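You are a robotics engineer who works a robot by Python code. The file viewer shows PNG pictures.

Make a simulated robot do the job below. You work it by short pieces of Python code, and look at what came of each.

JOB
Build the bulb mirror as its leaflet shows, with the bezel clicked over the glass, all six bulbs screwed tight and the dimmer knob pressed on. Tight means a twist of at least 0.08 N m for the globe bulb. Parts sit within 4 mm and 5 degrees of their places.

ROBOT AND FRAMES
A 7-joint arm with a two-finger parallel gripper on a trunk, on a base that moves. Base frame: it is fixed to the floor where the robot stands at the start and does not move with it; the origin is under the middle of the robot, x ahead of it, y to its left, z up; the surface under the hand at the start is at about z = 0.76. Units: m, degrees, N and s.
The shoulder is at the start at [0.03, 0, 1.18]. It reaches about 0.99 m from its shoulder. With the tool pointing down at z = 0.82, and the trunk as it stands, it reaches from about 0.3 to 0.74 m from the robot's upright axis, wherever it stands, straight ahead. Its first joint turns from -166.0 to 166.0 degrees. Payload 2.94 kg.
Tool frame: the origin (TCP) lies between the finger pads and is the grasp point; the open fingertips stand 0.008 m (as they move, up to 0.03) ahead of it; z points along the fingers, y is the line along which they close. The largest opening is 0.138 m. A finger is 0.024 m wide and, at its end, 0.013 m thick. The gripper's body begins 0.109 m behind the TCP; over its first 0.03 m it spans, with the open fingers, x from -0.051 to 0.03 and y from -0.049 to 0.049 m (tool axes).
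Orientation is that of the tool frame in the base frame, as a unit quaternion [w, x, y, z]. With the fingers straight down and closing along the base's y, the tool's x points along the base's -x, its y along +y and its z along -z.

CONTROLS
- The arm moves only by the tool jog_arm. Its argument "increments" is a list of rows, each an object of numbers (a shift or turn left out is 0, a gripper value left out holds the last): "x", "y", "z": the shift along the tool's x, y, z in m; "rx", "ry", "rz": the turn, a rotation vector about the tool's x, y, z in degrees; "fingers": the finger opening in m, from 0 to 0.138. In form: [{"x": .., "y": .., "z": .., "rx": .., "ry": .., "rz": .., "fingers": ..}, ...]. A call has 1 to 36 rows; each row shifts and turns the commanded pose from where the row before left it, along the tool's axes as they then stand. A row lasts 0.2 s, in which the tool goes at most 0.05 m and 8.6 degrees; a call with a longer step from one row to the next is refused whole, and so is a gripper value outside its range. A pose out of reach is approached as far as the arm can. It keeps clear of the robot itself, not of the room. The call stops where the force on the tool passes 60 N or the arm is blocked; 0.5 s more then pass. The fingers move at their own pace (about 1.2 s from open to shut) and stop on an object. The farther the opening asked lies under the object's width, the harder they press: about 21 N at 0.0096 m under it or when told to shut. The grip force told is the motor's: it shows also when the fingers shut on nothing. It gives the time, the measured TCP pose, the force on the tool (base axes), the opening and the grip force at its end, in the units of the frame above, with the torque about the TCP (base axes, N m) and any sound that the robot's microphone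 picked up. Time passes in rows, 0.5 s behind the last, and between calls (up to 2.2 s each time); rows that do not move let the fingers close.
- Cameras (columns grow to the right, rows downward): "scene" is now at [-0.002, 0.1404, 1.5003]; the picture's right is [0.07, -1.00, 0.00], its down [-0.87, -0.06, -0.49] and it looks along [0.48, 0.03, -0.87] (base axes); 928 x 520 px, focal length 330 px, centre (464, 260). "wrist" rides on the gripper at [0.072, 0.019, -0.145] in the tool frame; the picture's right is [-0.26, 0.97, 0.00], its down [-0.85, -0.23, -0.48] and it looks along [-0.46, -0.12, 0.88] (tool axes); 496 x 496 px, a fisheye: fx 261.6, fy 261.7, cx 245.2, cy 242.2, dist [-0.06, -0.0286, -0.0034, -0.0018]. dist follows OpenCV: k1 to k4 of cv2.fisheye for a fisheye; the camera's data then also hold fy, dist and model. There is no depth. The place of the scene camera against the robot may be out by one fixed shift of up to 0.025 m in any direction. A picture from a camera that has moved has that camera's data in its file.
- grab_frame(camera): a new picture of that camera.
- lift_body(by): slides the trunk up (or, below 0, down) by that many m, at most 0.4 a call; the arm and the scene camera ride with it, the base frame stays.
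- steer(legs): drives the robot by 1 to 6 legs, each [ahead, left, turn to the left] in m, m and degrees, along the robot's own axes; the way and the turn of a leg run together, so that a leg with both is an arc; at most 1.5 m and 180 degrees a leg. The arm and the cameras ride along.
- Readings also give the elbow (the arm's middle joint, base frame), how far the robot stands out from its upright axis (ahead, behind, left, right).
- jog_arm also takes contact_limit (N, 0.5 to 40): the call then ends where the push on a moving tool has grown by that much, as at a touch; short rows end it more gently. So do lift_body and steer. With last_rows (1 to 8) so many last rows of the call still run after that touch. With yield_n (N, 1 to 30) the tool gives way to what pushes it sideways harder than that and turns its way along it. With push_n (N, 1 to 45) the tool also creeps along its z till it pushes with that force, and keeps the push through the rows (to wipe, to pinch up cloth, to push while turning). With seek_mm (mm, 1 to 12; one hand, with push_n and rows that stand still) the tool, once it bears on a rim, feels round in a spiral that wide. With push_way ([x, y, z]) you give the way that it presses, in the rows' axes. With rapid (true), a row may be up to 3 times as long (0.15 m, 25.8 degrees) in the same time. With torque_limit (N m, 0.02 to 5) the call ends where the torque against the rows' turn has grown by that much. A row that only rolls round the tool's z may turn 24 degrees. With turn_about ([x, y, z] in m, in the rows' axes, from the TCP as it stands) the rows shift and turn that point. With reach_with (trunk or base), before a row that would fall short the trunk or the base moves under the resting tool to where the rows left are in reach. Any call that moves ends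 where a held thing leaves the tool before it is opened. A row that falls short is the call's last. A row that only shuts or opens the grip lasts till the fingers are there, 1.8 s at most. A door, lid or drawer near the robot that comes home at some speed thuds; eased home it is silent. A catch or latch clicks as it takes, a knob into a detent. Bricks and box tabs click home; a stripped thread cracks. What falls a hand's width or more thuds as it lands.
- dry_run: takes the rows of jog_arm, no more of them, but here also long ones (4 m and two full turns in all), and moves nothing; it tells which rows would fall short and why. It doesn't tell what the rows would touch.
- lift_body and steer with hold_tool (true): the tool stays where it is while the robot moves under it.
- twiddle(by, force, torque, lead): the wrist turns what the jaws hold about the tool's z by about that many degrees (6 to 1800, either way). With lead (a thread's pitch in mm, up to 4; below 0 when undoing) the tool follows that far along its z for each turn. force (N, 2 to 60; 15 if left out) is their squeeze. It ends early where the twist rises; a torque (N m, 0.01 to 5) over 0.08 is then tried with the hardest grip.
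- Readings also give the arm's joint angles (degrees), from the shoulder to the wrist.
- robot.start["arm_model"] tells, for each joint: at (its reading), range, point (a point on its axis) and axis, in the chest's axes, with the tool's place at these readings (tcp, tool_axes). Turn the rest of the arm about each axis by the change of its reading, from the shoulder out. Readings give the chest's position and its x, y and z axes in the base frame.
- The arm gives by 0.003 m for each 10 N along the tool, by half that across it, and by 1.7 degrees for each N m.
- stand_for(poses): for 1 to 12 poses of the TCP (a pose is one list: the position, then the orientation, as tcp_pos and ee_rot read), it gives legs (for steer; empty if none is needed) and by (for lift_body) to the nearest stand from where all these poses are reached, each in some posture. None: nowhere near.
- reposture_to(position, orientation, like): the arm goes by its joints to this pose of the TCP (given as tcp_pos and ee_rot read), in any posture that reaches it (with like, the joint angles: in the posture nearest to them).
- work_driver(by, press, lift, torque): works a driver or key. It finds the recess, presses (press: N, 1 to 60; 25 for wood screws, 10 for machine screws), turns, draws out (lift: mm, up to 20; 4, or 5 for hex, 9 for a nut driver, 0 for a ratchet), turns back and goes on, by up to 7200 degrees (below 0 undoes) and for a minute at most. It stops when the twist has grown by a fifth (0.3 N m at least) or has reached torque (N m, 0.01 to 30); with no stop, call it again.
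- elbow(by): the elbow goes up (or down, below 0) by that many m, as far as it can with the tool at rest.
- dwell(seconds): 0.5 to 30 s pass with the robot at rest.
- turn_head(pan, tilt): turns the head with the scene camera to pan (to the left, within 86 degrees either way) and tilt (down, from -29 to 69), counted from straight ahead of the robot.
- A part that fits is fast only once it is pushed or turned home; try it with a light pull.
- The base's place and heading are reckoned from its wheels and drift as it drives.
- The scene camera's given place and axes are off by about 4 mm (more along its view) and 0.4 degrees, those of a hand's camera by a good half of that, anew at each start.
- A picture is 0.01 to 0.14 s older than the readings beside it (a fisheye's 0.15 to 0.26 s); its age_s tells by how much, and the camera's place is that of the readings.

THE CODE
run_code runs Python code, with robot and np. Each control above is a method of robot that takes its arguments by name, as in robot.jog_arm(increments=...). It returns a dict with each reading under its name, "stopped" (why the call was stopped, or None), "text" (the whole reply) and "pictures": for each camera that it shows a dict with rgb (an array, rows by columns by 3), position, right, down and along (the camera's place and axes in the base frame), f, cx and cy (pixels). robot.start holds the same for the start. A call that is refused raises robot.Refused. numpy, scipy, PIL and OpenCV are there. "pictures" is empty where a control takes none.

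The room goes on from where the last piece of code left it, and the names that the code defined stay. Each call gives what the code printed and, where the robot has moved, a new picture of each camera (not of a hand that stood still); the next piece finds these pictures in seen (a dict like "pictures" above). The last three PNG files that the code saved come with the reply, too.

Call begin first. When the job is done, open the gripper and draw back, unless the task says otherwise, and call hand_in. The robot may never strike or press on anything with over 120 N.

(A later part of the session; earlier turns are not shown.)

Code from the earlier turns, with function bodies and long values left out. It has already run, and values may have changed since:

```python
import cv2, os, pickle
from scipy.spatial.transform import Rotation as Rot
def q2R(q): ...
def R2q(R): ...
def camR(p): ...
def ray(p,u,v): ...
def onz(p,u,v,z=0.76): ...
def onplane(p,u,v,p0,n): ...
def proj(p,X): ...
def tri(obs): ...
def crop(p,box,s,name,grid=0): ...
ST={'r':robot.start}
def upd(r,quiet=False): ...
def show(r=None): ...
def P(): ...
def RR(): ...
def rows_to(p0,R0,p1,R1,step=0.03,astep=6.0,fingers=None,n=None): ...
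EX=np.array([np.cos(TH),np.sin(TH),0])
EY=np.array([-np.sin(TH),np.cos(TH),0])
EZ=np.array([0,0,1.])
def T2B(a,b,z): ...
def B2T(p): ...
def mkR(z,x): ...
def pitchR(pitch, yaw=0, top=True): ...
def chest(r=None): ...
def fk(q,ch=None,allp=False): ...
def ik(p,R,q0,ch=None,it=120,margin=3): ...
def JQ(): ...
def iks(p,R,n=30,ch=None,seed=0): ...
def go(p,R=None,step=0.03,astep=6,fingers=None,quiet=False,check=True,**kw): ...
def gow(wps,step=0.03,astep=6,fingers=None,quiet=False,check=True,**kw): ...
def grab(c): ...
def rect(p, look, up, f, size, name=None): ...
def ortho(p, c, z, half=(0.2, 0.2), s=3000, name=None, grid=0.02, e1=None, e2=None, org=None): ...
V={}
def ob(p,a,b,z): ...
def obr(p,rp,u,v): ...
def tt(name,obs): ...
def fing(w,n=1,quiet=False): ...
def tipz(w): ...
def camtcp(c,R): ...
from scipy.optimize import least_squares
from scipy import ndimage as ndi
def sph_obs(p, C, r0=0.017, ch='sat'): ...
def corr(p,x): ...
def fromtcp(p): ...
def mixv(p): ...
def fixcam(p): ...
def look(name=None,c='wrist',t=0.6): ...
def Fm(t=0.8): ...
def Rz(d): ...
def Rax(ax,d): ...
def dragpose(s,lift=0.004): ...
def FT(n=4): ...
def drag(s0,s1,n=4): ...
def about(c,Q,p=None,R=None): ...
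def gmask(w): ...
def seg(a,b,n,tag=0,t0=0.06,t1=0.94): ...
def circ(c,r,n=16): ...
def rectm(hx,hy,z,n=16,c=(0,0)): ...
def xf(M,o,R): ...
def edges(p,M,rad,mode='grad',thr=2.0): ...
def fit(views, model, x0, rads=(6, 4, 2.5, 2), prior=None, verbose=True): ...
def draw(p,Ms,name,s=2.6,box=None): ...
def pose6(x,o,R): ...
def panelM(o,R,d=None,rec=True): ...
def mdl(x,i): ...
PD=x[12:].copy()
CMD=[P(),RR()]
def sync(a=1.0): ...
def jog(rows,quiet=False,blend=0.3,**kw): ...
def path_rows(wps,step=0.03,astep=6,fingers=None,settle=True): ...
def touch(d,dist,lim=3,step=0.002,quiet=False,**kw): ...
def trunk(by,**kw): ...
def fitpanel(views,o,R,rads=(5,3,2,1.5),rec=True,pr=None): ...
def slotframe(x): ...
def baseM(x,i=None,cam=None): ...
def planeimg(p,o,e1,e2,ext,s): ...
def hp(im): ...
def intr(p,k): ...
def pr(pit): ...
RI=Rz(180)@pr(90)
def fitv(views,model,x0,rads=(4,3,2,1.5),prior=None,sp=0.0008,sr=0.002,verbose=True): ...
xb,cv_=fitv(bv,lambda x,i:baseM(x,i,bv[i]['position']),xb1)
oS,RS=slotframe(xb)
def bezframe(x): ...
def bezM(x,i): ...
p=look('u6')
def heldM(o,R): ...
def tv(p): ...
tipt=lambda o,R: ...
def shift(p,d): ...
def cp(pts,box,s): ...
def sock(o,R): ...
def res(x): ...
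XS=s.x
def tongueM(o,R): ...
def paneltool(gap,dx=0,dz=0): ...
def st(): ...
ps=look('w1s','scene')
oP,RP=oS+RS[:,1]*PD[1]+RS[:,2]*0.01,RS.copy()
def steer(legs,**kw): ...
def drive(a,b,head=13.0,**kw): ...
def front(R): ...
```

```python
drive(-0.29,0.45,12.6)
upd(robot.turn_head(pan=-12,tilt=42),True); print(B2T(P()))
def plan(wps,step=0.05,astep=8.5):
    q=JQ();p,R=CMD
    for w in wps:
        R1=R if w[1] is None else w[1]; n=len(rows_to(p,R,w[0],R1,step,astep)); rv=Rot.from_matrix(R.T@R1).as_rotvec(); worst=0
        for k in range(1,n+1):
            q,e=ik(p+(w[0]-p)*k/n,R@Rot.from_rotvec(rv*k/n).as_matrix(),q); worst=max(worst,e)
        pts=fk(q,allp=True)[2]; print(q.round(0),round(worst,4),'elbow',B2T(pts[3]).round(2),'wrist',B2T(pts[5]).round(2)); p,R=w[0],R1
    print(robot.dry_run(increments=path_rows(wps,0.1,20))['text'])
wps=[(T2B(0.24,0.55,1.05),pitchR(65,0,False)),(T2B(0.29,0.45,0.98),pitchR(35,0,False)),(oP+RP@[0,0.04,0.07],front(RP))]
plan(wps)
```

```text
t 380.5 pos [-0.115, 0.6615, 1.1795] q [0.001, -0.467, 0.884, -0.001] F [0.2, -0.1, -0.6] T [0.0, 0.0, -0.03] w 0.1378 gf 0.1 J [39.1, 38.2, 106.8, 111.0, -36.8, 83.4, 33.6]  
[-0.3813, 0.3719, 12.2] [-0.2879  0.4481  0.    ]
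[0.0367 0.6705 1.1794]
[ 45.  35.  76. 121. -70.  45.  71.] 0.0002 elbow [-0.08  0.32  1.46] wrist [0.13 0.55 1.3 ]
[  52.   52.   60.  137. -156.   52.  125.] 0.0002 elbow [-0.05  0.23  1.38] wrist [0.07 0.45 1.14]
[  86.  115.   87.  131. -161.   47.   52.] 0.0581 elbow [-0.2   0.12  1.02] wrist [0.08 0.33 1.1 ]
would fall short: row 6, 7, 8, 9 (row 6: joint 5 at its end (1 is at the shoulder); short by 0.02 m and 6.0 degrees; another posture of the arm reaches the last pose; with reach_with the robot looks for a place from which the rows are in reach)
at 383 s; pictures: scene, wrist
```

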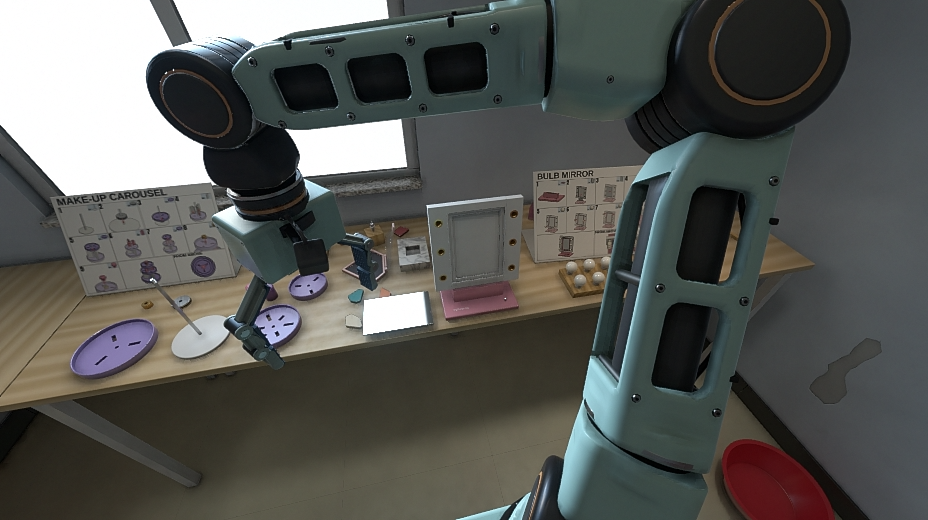

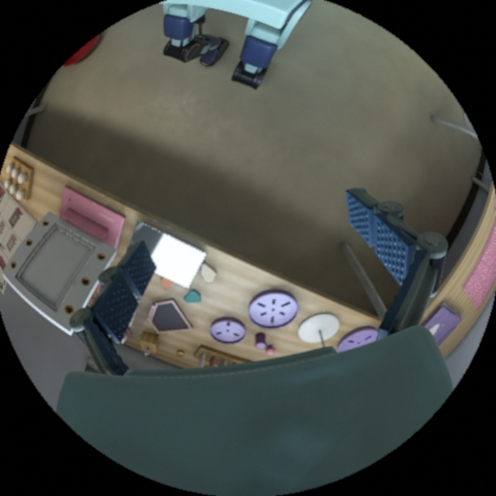

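```python
pf=oP+RP@[0,0.04,0.07]
for q0 in ([10,20,0,130,0,-55,0],[40,60,50,130,20,-55,-30],[-20,60,-50,130,-20,-55,30]):
    q,e=ik(pf,front(RP),q0); print(q.round(0),e,B2T(fk(q,allp=True)[2][3]))
for q0 in ([-20,60,0,60,0,60,-60],):
    q,e=ik(T2B(0.36,0.652,0.79),RI,q0); print(q.round(0),e,B2T(fk(q,allp=True)[2][3]))
pm=T2B(0.25,0.47,1.0);Rm=pitchR(75,0,False)
qm,e=ik(pm,Rm,[0,30,0,110,0,30,0]); print(qm.round(0),e)
r=upd(robot.reposture_to(position=pm.tolist(),orientation=R2q(Rm),like=qm.tolist())); upd(robot.dwell(seconds=0.6),True); sync()
wps=[(T2B(0.29,0.43,0.98),pitchR(40,0,False)),(pf,front(RP))]
plan(wps)
```

```text
[ 12.  48.  -1. 132. -13. -81.   1.] 4.5382729578316215e-06 [0.0308 0.384  1.3892]
[ 51.  60.  39. 132. -19. -72. -33.] 9.212363847637194e-05 [-0.0343  0.2086  1.3347]
[-24.  59. -38. 132.  -3. -85.  31.] 1.226158741186957e-05 [0.0502 0.555  1.3395]
[-18.  72.   2.  57.  -2.  51. -70.] 0.00014706413926402962 [0.0824 0.5549 1.2551]
[ -4.  23.  -1. 114.  -1.  28.   4.] 2.6081526037832668e-05
t 386.4 pos [0.1382, 0.514, 1.0009] q [0.129, -0.114, 0.985, 0.016] F [-0.7, 0.1, -0.4] T [0.0, 0.03, 0.0] w 0.1378 gf 0.3 J [-2.3, 22.4, 1.3, 114.4, -2.2, 28.2, 4.6]  
[  1.  28.  -2. 135.  -5. -32.   3.] 0.0001 elbow [-0.06  0.44  1.48] wrist [0.08 0.43 1.16]
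[  9.  48.  -4. 132. -12. -81.   3.] 0.0001 elbow [0.03 0.4  1.39] wrist [0.06 0.37 1.04]
every row is in reach
at 387 s; pictures: scene, wrist
```

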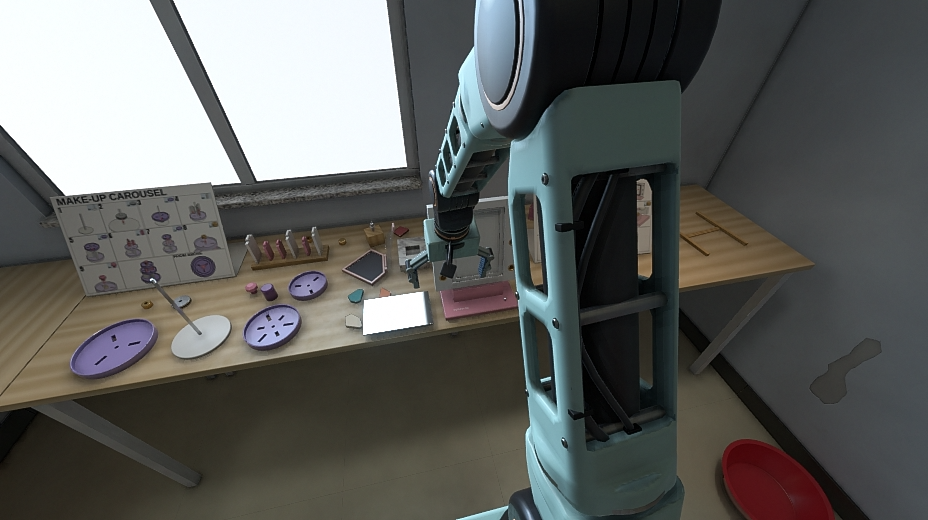

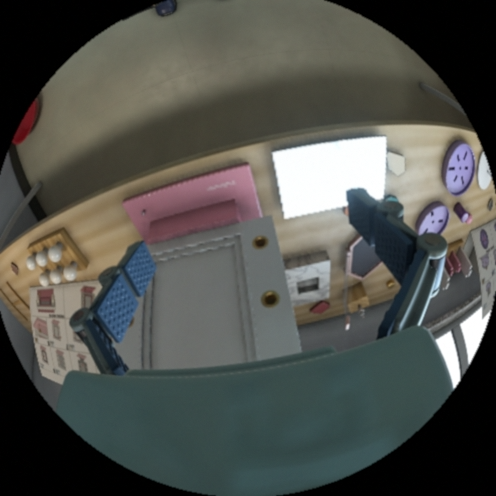

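```python
gow(wps,astep=6)
p=look('m1'); draw(p,panelM(oP,RP),'a.png',2)
go(oP+RP@[0.04,-0.02,0.07],Rax(RP[:,1],10)@Rax(RP[:,0],-10)@front(RP)); p=look('m2')
draw(p,panelM(oP,RP),'b.png',2)
```

```text
t 389.9 pos [0.2395, 0.4355, 0.9955] q [0.647, -0.084, 0.755, 0.069] F [-0.5, 0.5, -0.8] T [0.01, 0.02, 0.0] w 0.1378 gf 0.1 J [10.0, 48.7, -2.6, 131.6, -12.0, -81.8, 1.7]  
    mean force: [0.57, -0.23, -0.17] | joints allow a turn about the tool's z of: [280.0, -270.0]
   T [0.3313 0.3705 0.9955] err mm [-1.1  0.6 -1. ] [-0.22 -0.21  0.07]
t 391.6 pos [0.2389, 0.3961, 0.9354] q [0.569, -0.149, 0.799, 0.124] F [0.1, -0.3, 0.1] T [-0.03, 0.02, 0.01] w 0.1378 gf 0.1 J [17.0, 52.4, -9.5, 124.6, -35.7, -72.8, 10.2]  
    mean force: [0.61, -0.31, -0.64] | joints allow a turn about the tool's z of: [310.0, -270.0]
   T [0.3219 0.3322 0.9354] err mm [-1.2  2.3 -1.9] [ 0.11 -0.06  0.01]
at 392 s; pictures: scene, wrist, a.png, b.png
```

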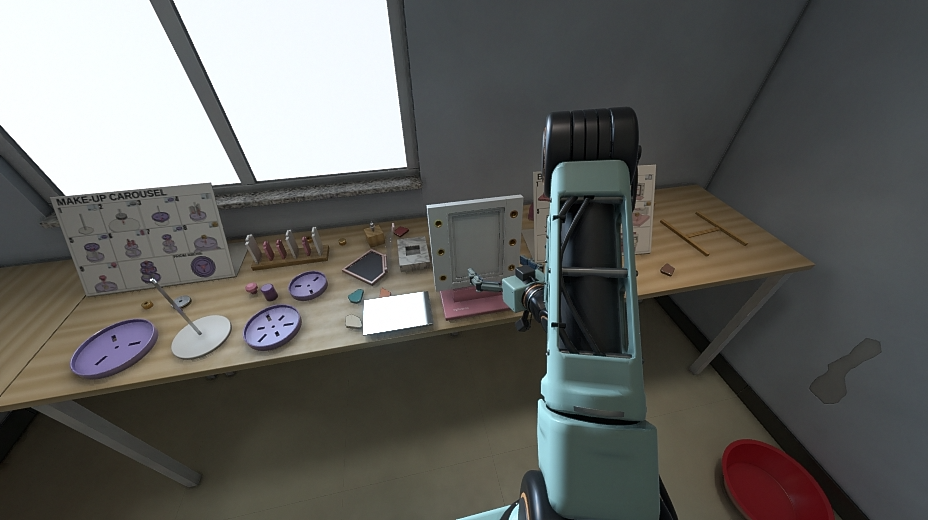

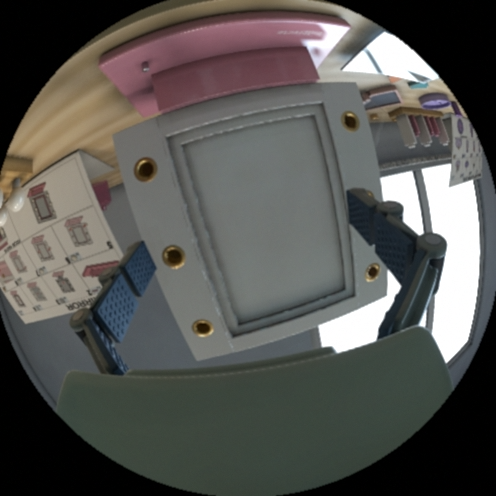

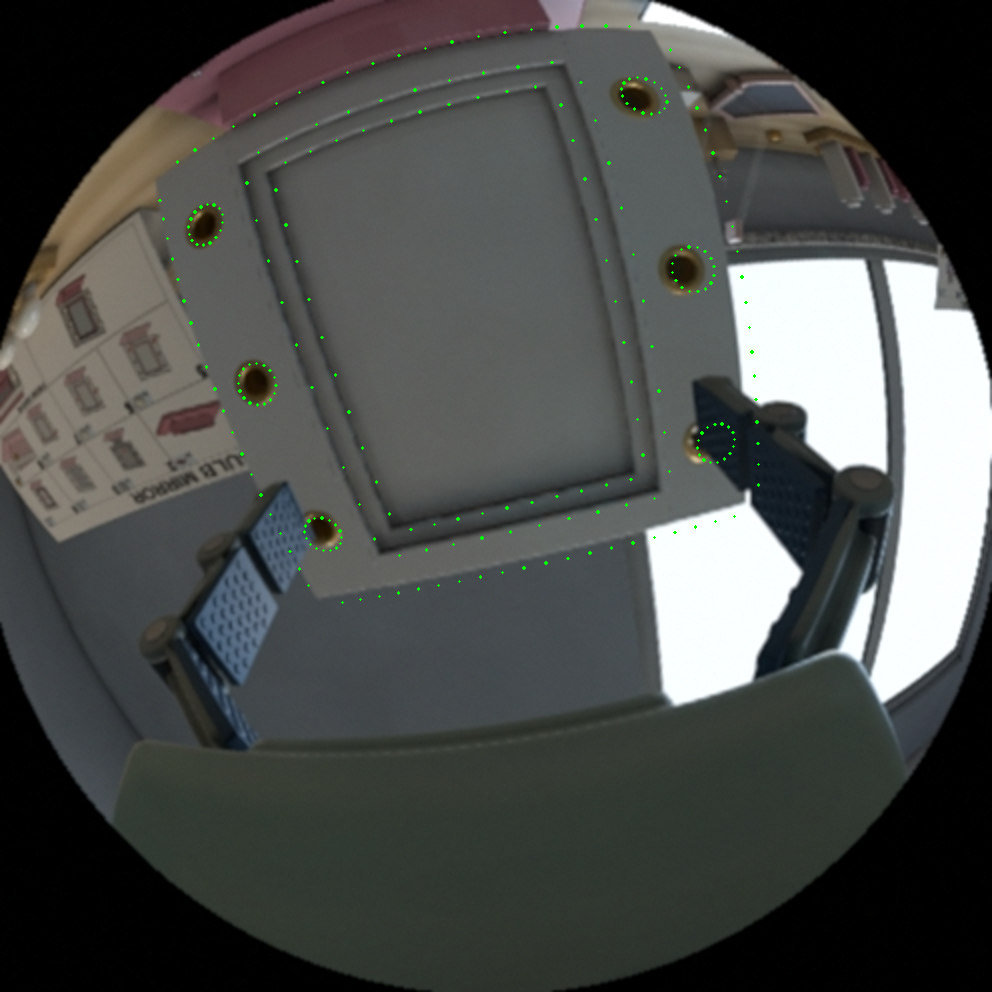

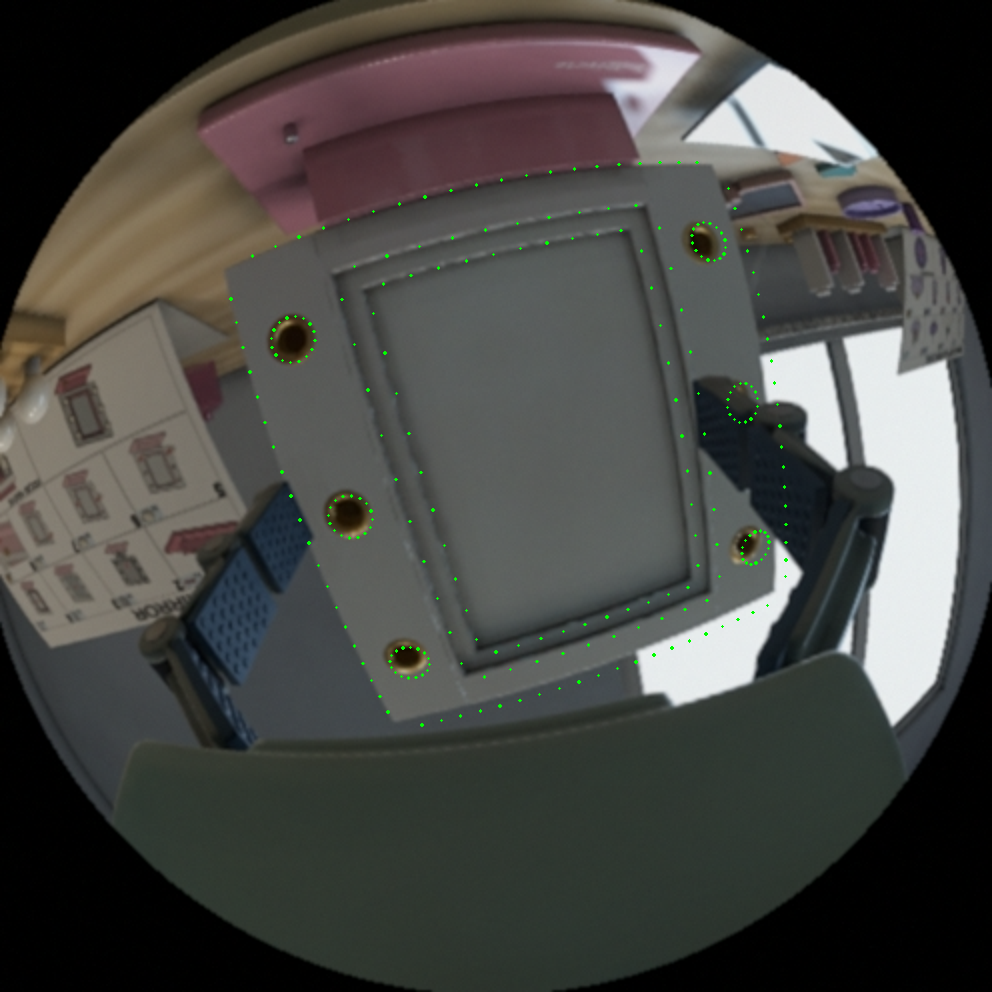

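```python
def sockcent(p,o,R,which=range(6),s=4000,half=0.022,thr=None):
    out=[]; mk=gmask(p['w']) if 'mask' not in p else p['mask']
    for j in which:
        c=sock(o,R)[j]; g=np.arange(-half,half,1/s)
        X=c+g[None,:,None]*R[:,0]+g[:,None,None]*R[:,1]; m=proj(p,X).astype(np.float32)
        im=cv2.remap(p['rgb'],m[...,0],m[...,1],cv2.INTER_CUBIC).astype(float); mm=cv2.remap(mk,m[...,0],m[...,1],cv2.INTER_NEAREST,borderValue=1)
        y=(im[...,0]-im[...,2])/(im.sum(2)/3+15); bg=np.median(y)
        b=(y>bg+0.22); lab,n=ndi.label(ndi.binary_fill_holes(ndi.binary_closing(b,iterations=6)))
        if n==0: continue
        best=min(range(1,n+1),key=lambda k:abs((lab==k).sum()/s**2-np.pi*0.0112**2)); b=lab==best
        r=np.sqrt(b.sum()/np.pi)/s
        if not 0.0098<r<0.0128 or mm[b].mean()>0.05: continue
        cy,cx=ndi.center_of_mass(b); out.append((j,proj(p,c+(cx/s-half)*R[:,0]+(cy/s-half)*R[:,1]),r))
    return out
def pnp(views,o,R,it=2):
    for k in range(it):
        ob_=[(p,j,uv) for p in views for j,uv,r in sockcent(p,o,R)]
        s=least_squares(lambda x:np.r_[np.concatenate([proj(p,sock(*pose6(x,o,R))[j])-uv for p,j,uv in ob_]),x[3:]*5/0.02*0.3],np.zeros(6),x_scale=0.001); o,R=pose6(s.x,o,R)
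    print('pnp n',len(ob_),'rms',np.sqrt(np.mean(s.fun[:-3]**2)).round(2),B2T(o),ang(R)); return o,R
def ang(R):
    y=B2T(R[:,1]);x=B2T(R[:,0]); return 'tilt %.2f yaw %.2f roll %.2f'%(np.degrees(np.arctan2(y[0],y[2])),np.degrees(np.arctan2(x[0],-x[1])),np.degrees(np.arcsin(x[2])))
PD[5]=0.0112
for vs_ in (['m1'],['m2'],['m1','m2']):
    o,R=pnp([V[k] for k in vs_],oP,RP); o,R=fitpanel([V[k] for k in vs_],o,R,(2,1.5,1.2)); print(ang(R))
oP,RP=o,R
def pview(p,name,z=0,c=(0,0),half=(0.15,0.14),s=4000,grid=0.02,o=None,R=None):
    o=oP if o is None else o; R=RP if R is None else R
    return ortho(p,(c[1],-c[0]),z,half,s,name,grid,R[:,1],-R[:,0],o)
pview(V['m2'],'a.png',c=(0,-0.03),half=(0.17,0.14),s=3600)
```

```text
pnp n 4 rms 0.15 [0.4003 0.3651 0.9451] tilt 10.16 yaw -0.60 roll -0.25
fit n 198 med res 0.35
panel [0.4012 0.3653 0.9456] [array([-0.0178, -0.9998, -0.0018]), array([ 0.1756, -0.0049,  0.9844]), array([-0.9843,  0.0172,  0.1757])]
tilt 10.12 yaw -1.02 roll -0.10
pnp n 4 rms 0.1 [0.4009 0.3671 0.9446] tilt 10.10 yaw -1.44 roll 0.05
fit n 173 med res 0.29
panel [0.4016 0.3669 0.9453] [array([-0.0202, -0.9998, -0.0009]), array([ 0.1749, -0.0045,  0.9846]), array([-0.9844,  0.0198,  0.175 ])]
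tilt 10.07 yaw -1.16 roll -0.05
pnp n 8 rms 0.48 [0.4012 0.3666 0.9449] tilt 10.56 yaw -1.77 roll 0.05
fit n 327 med res 0.35
panel [0.401  0.366  0.9456] [array([-0.0177, -0.9998,  0.0003]), array([ 0.179 , -0.0029,  0.9838]), array([-0.9837,  0.0175,  0.179 ])]
tilt 10.31 yaw -1.02 roll 0.02
at 392 s; pictures: a.png
```

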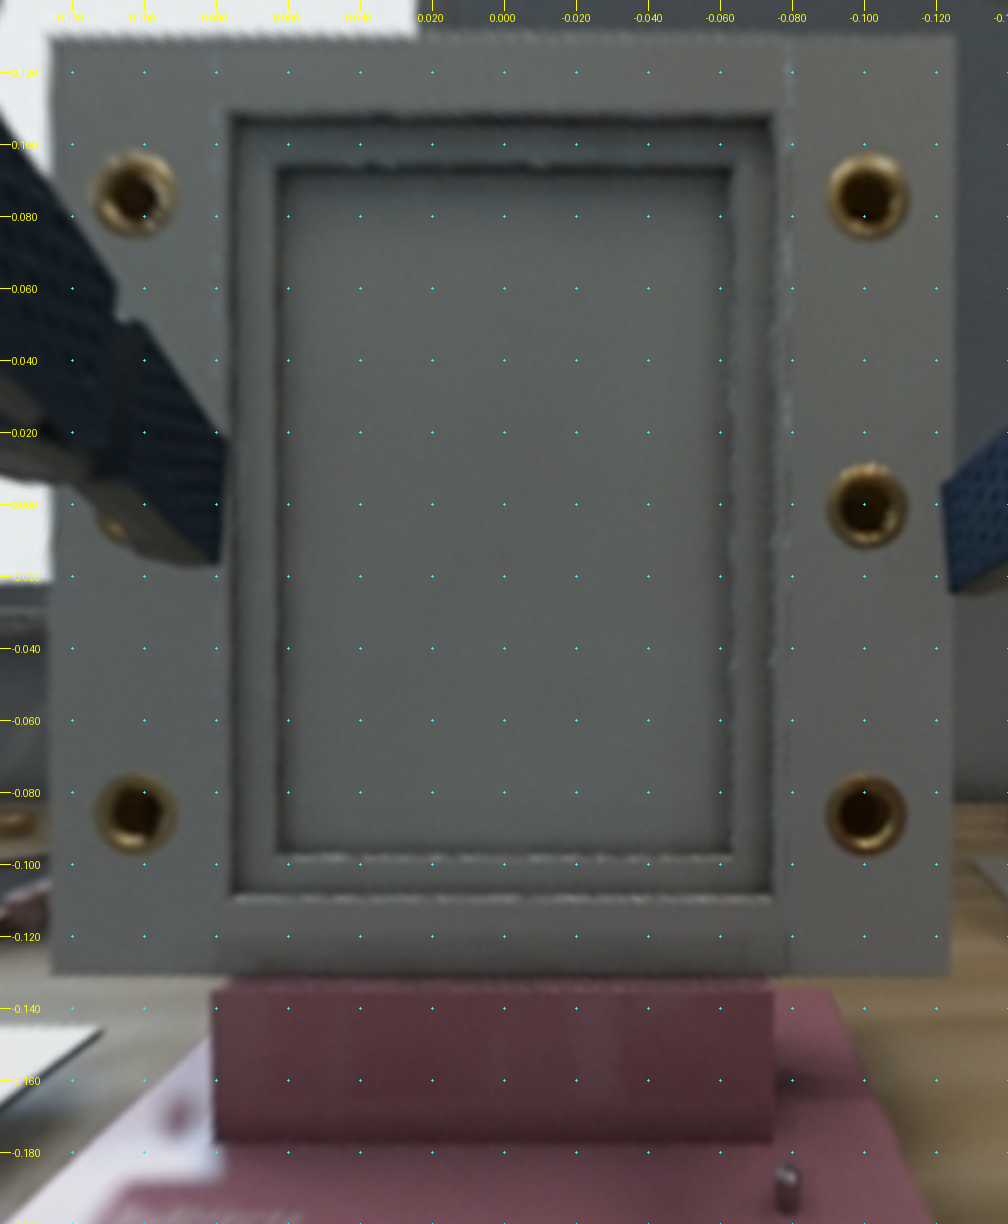

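```python
gow([(T2B(0.28,0.45,0.93),pitchR(22,0,False)),(T2B(0.33,0.62,0.86),pitchR(18,0,False))]); p=look('h1'); print(B2T(p['position']))
rh1=rect(p,T2B(0.33,0.61,0.772),EZ,800,(1400,600),'a.png')
wps=[(T2B(0.32,0.62,0.90),pitchR(55,5,False)),(T2B(0.34,0.64,0.90),pitchR(88,30,False)),(T2B(0.36,0.652,0.87),RI)]
plan(wps); gow(wps); p=look('h2')
ortho(p,(0.37,0.61),0.776,(0.11,0.14),4500,'b.png')
```

```text
t 395.1 pos [0.182, 0.6777, 0.8609] q [0.584, -0.088, 0.804, 0.065] F [-0.6, -0.6, 0.2] T [0.03, -0.01, 0.02] w 0.1378 gf 0.1 J [-15.7, 66.7, 13.2, 115.8, 23.9, -78.3, -10.7]  
    mean force: [0.6, 0.42, -0.7] | joints allow a turn about the tool's z of: [250.0, -280.0]
   T [0.3298 0.6194 0.8609] err mm [-0.1 -0.6  0.9] [ 0.1   0.02 -0.44]
[0.17   0.6403 0.8388]
[-18.  41.   4. 113.  52. -14. -40.] 0.0002 elbow [-0.    0.53  1.42] wrist [0.16 0.61 1.12]
[-39.  61. -37.  72.  39.  58. -34.] 0.0001 elbow [0.02 0.63 1.33] wrist [0.33 0.64 1.17]
[-31.  66. -26.  61.  27.  59. -85.] 0.0 elbow [0.05 0.61 1.3 ] wrist [0.36 0.65 1.14]
every row is in reach
t 401.3 pos [0.2042, 0.715, 0.8691] q [0.0, 0.782, -0.624, 0.0] F [-0.7, 0.8, 1.2] T [0.04, 0.0, 0.0] w 0.1378 gf 0.1 J [-32.0, 65.9, -26.9, 60.4, 28.6, 59.5, -85.6]  
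    mean force: [0.08, -0.02, 0.04] | joints allow a turn about the tool's z of: [270.0, -120.0]
   T [0.3598 0.6507 0.8691] err mm [ 0.1 -1.3 -0.9] [ 0.   -0.   -0.18]
at 402 s; pictures: scene, wrist, a.png, b.png
```

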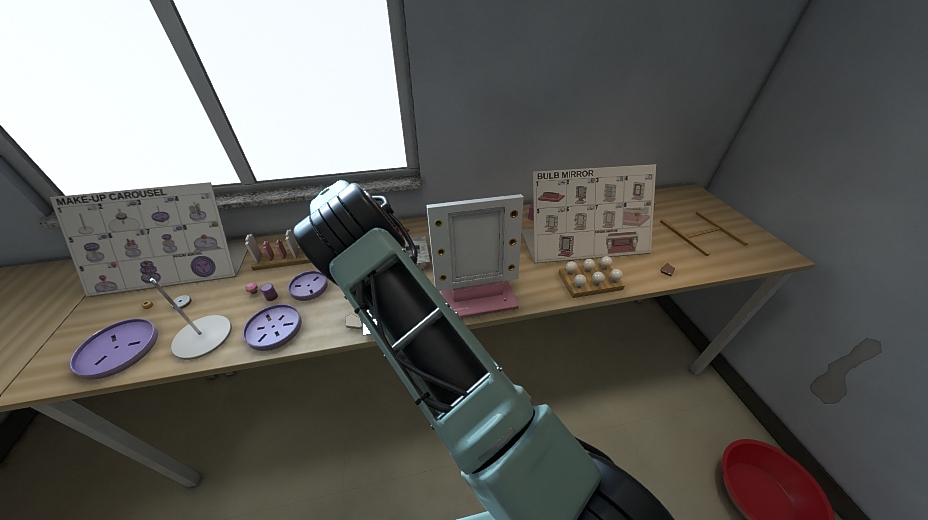

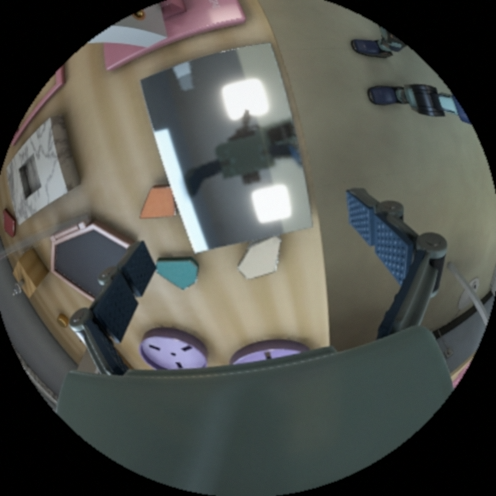

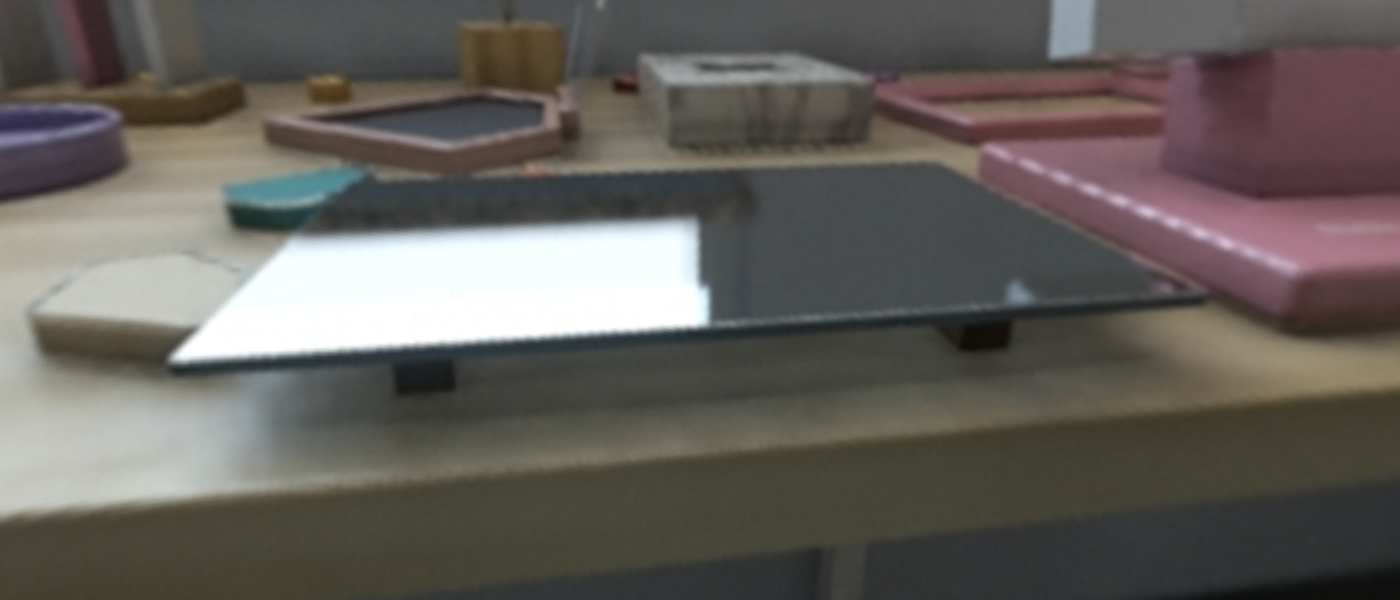

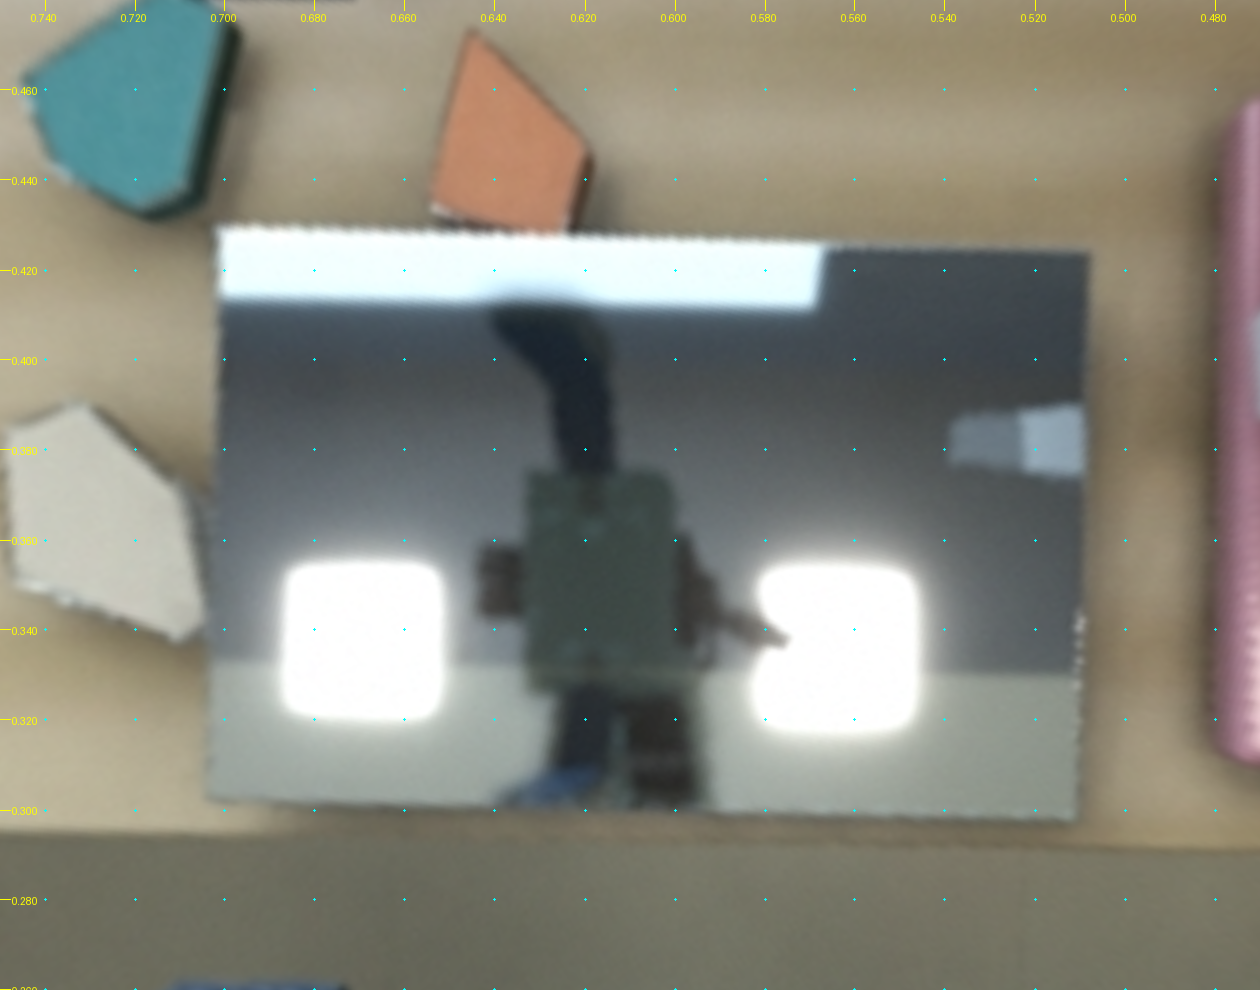

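```python
go(T2B(0.364,0.648,0.825),Rz(-1.2)@RI); p=look('h3')
def glframe(x): return T2B(x[0],x[1],x[2]),Rz(np.degrees(x[3]*5))@np.stack([EX,EY,EZ],1)
gv=[V['h1'],V['h2'],V['h3']]
def glM(x,i):
    o,R=glframe(x); hx,hy,t=x[4:7]
    if i==0: M=np.vstack([seg((-hx,-hy,-t),(-hx,hy,-t),30),seg((hx,-hy,0),(hx,hy,0),20),seg((-hx,-hy,0),(hx,-hy,0),10),seg((-hx,hy,0),(hx,hy,0),10)])
    else: M=rectm(hx,hy,0,20)
    return [(xf(M,o,R),'grad')]
xg,gc=fitv(gv,glM,np.array([0.364,0.606,0.776,np.radians(-1.3)/5,0.0635,0.0965,0.003]),rads=(3,2,1.5)); print(xg,np.degrees(xg[3]*5))
oG,RG_=glframe(xg)
ortho(gc[2],(0.40,0.63),0.768,(0.09,0.11),5500,'a.png',0.01)
draw(rect(gc[0],T2B(0.33,0.61,0.772),EZ,800,(1400,600)),glM(xg,0),'b.png',1)
for z in (0.764,0.768,0.772): print(z,B2T(onz(gc[1],*proj(V['h2'],T2B(0.4733,0.645,0.776)),z)),B2T(onz(gc[0],*proj(V['h1'],V['h1']['position']+ray(rh1,535,163)),z)))
```

```text
t 402.8 pos [0.2086, 0.713, 0.8248] q [0.001, 0.774, -0.633, 0.0] F [0.6, 0.0, -0.1] T [0.02, 0.01, 0.02] w 0.1378 gf 0.1 J [-30.5, 71.0, -25.6, 57.5, 29.0, 57.1, -84.2]  
    mean force: [0.2, 0.4, -0.63] | joints allow a turn about the tool's z of: [270.0, -120.0]
   T [0.3636 0.6478 0.8248] err mm [-0.3 -0.3 -0.2] [-0.09  0.07 -0.35]
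fitv n 223 med 0.36 view shifts mm [1.3 0.9 0.8]
[ 0.3632  0.6062  0.7782 -0.0051  0.0631  0.096   0.0052] -1.452456673770692
0.764 [0.4802 0.649  0.764 ] [0.5105 0.645  0.764 ]
0.768 [0.478  0.6479 0.768 ] [0.4921 0.6447 0.768 ]
0.772 [0.4758 0.6468 0.772 ] [0.4738 0.6444 0.772 ]
at 403 s; pictures: scene, wrist, a.png, b.png
```

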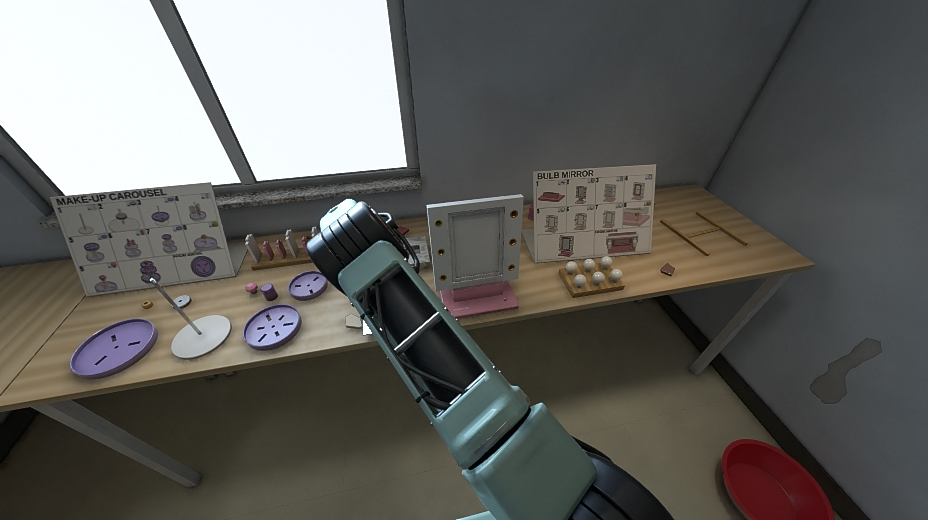

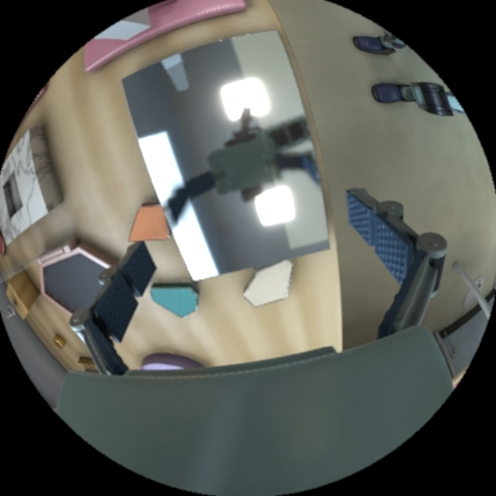

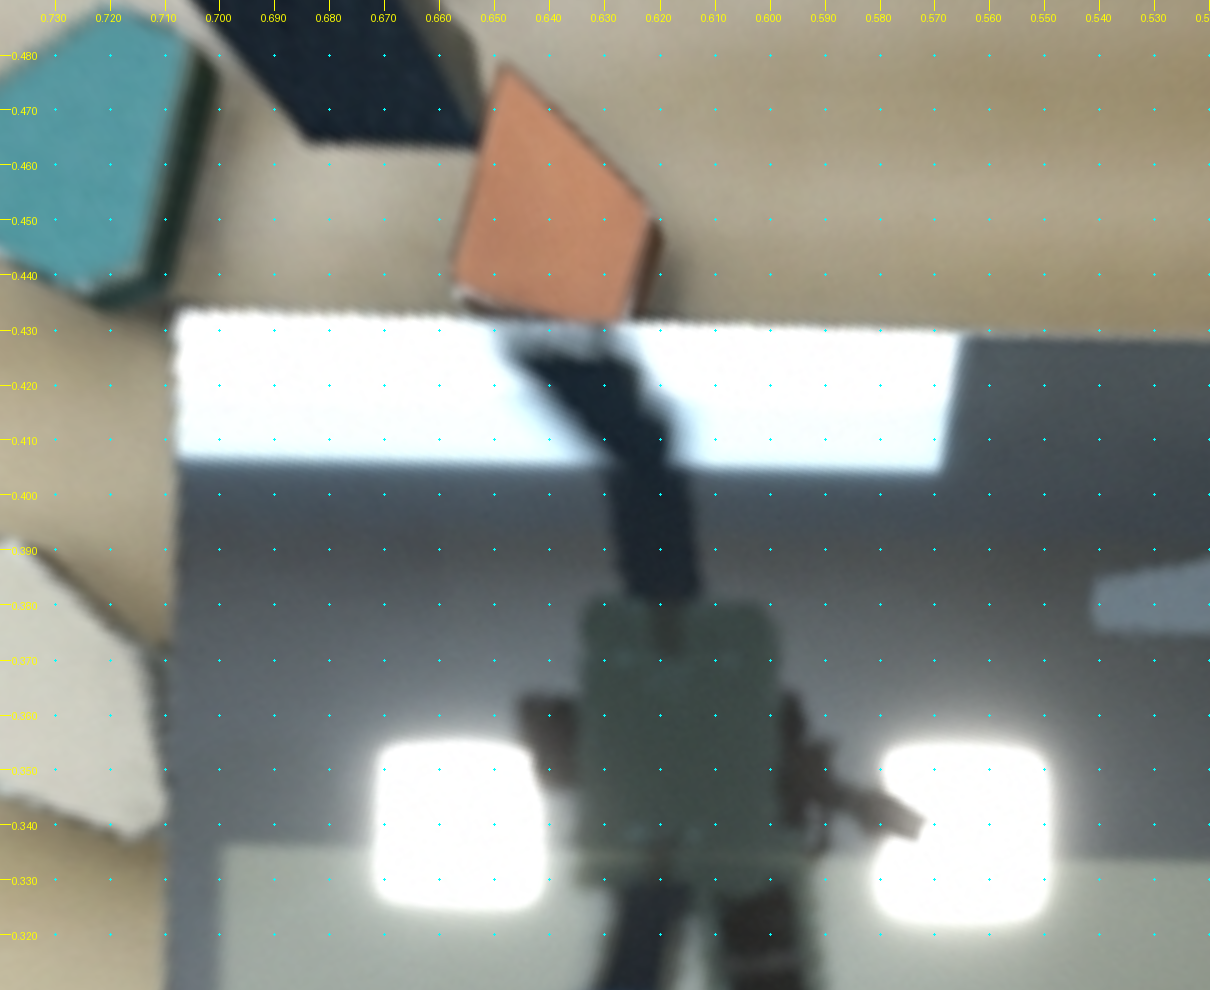

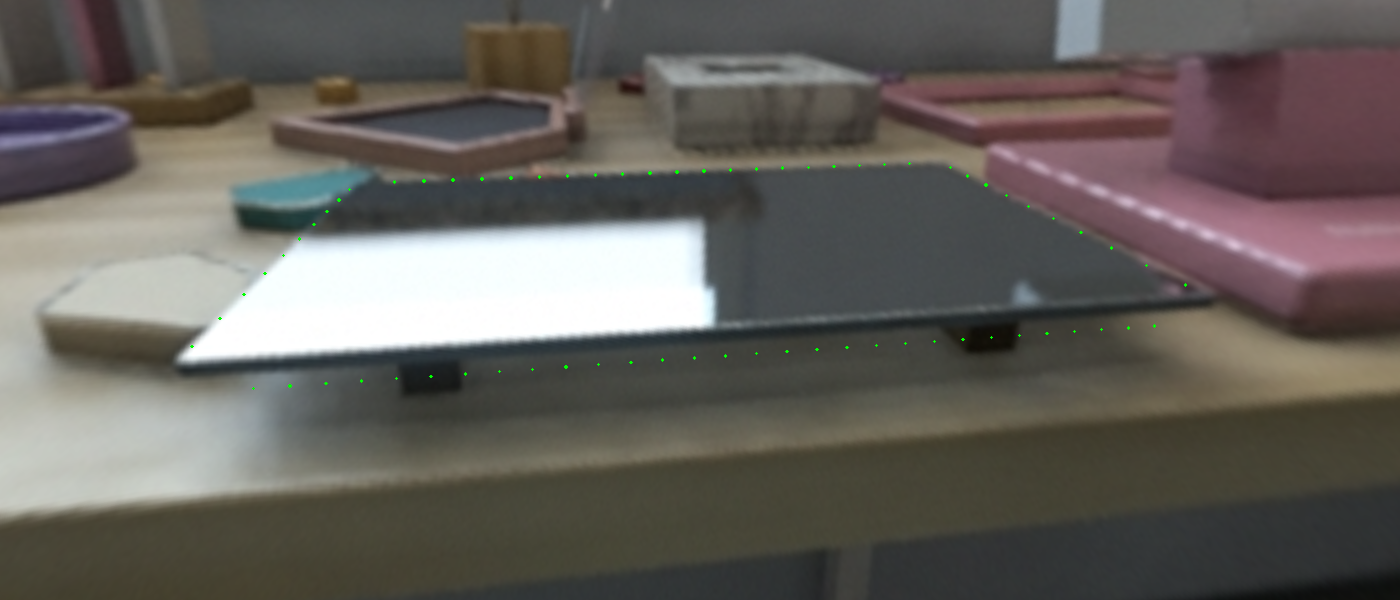

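```python
OFF=0.066
Rgl=mkR(-EZ,-RG_[:,1]); gp=oG+RG_[:,1]*OFF
fing(0.112,1,True)
go(np.r_[gp[:2],0.784+tipz(0.112)],Rgl,step=0.01)
touch(-EZ,0.012,1.5,0.0008); zg=P()[2]-tipz(0.112); print('glass top',zg,CMD[0][2]-tipz(0.112))
go(CMD[0]+EZ*0.006,Rgl,step=0.003,quiet=True); fing(0.138,1,True)
p=look('h4'); 
x=fit([p],lambda x,i:glM(np.r_[x[:2],zg,x[2],0.0632,0.096,0.003],1),[xg[0],xg[1],xg[3]],(3,2,1.5)); print(x,np.degrees(x[2]*5))
x2=fit([p],lambda x,i:glM(np.r_[x[:2],zg,x[2],x[3],x[4],0.003],1),np.r_[x,0.0632,0.096],(2,1.5)); print(x2)
oG,RG_=glframe(np.r_[x2[:2],zg,x2[2]]); print('glass in tool',RR().T@(oG-P()))
draw(p,glM(np.r_[x2[:2],zg,x2[2:],0.003],1),'a.png')
```

```text
t 405.6 pos [0.2036, 0.7387, 0.8055] q [0.002, 0.774, -0.633, 0.001] F [0.3, 0.8, -0.2] T [0.0, 0.02, 0.01] w 0.1119 gf 0.1 J [-31.4, 74.9, -25.1, 52.6, 28.8, 57.7, -81.1]  
    joints allow a turn about the tool's z of: [260.0, -110.0]
   T [0.3646 0.674  0.8055] err mm [-0.7  1.6  1.7] [-0.25  0.06 -0.1 ]
touch stopped in row 10: the force on the tool changed by as much  T [0.3655 0.6731 0.7979] F [ 0.0922 -0.2676  0.36  ] w 0.1119 
glass top 0.7781229972778594 0.7781229972778594
fit n 77 med res 0.27
[ 0.365   0.6059 -0.0047] -1.3360342372731553
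fit n 78 med res 0.19
[ 0.3651  0.6059 -0.0046  0.0633  0.0963]
glass in tool [ 0.0661 -0.0007  0.026 ]
at 411 s; pictures: scene, wrist, a.png
```

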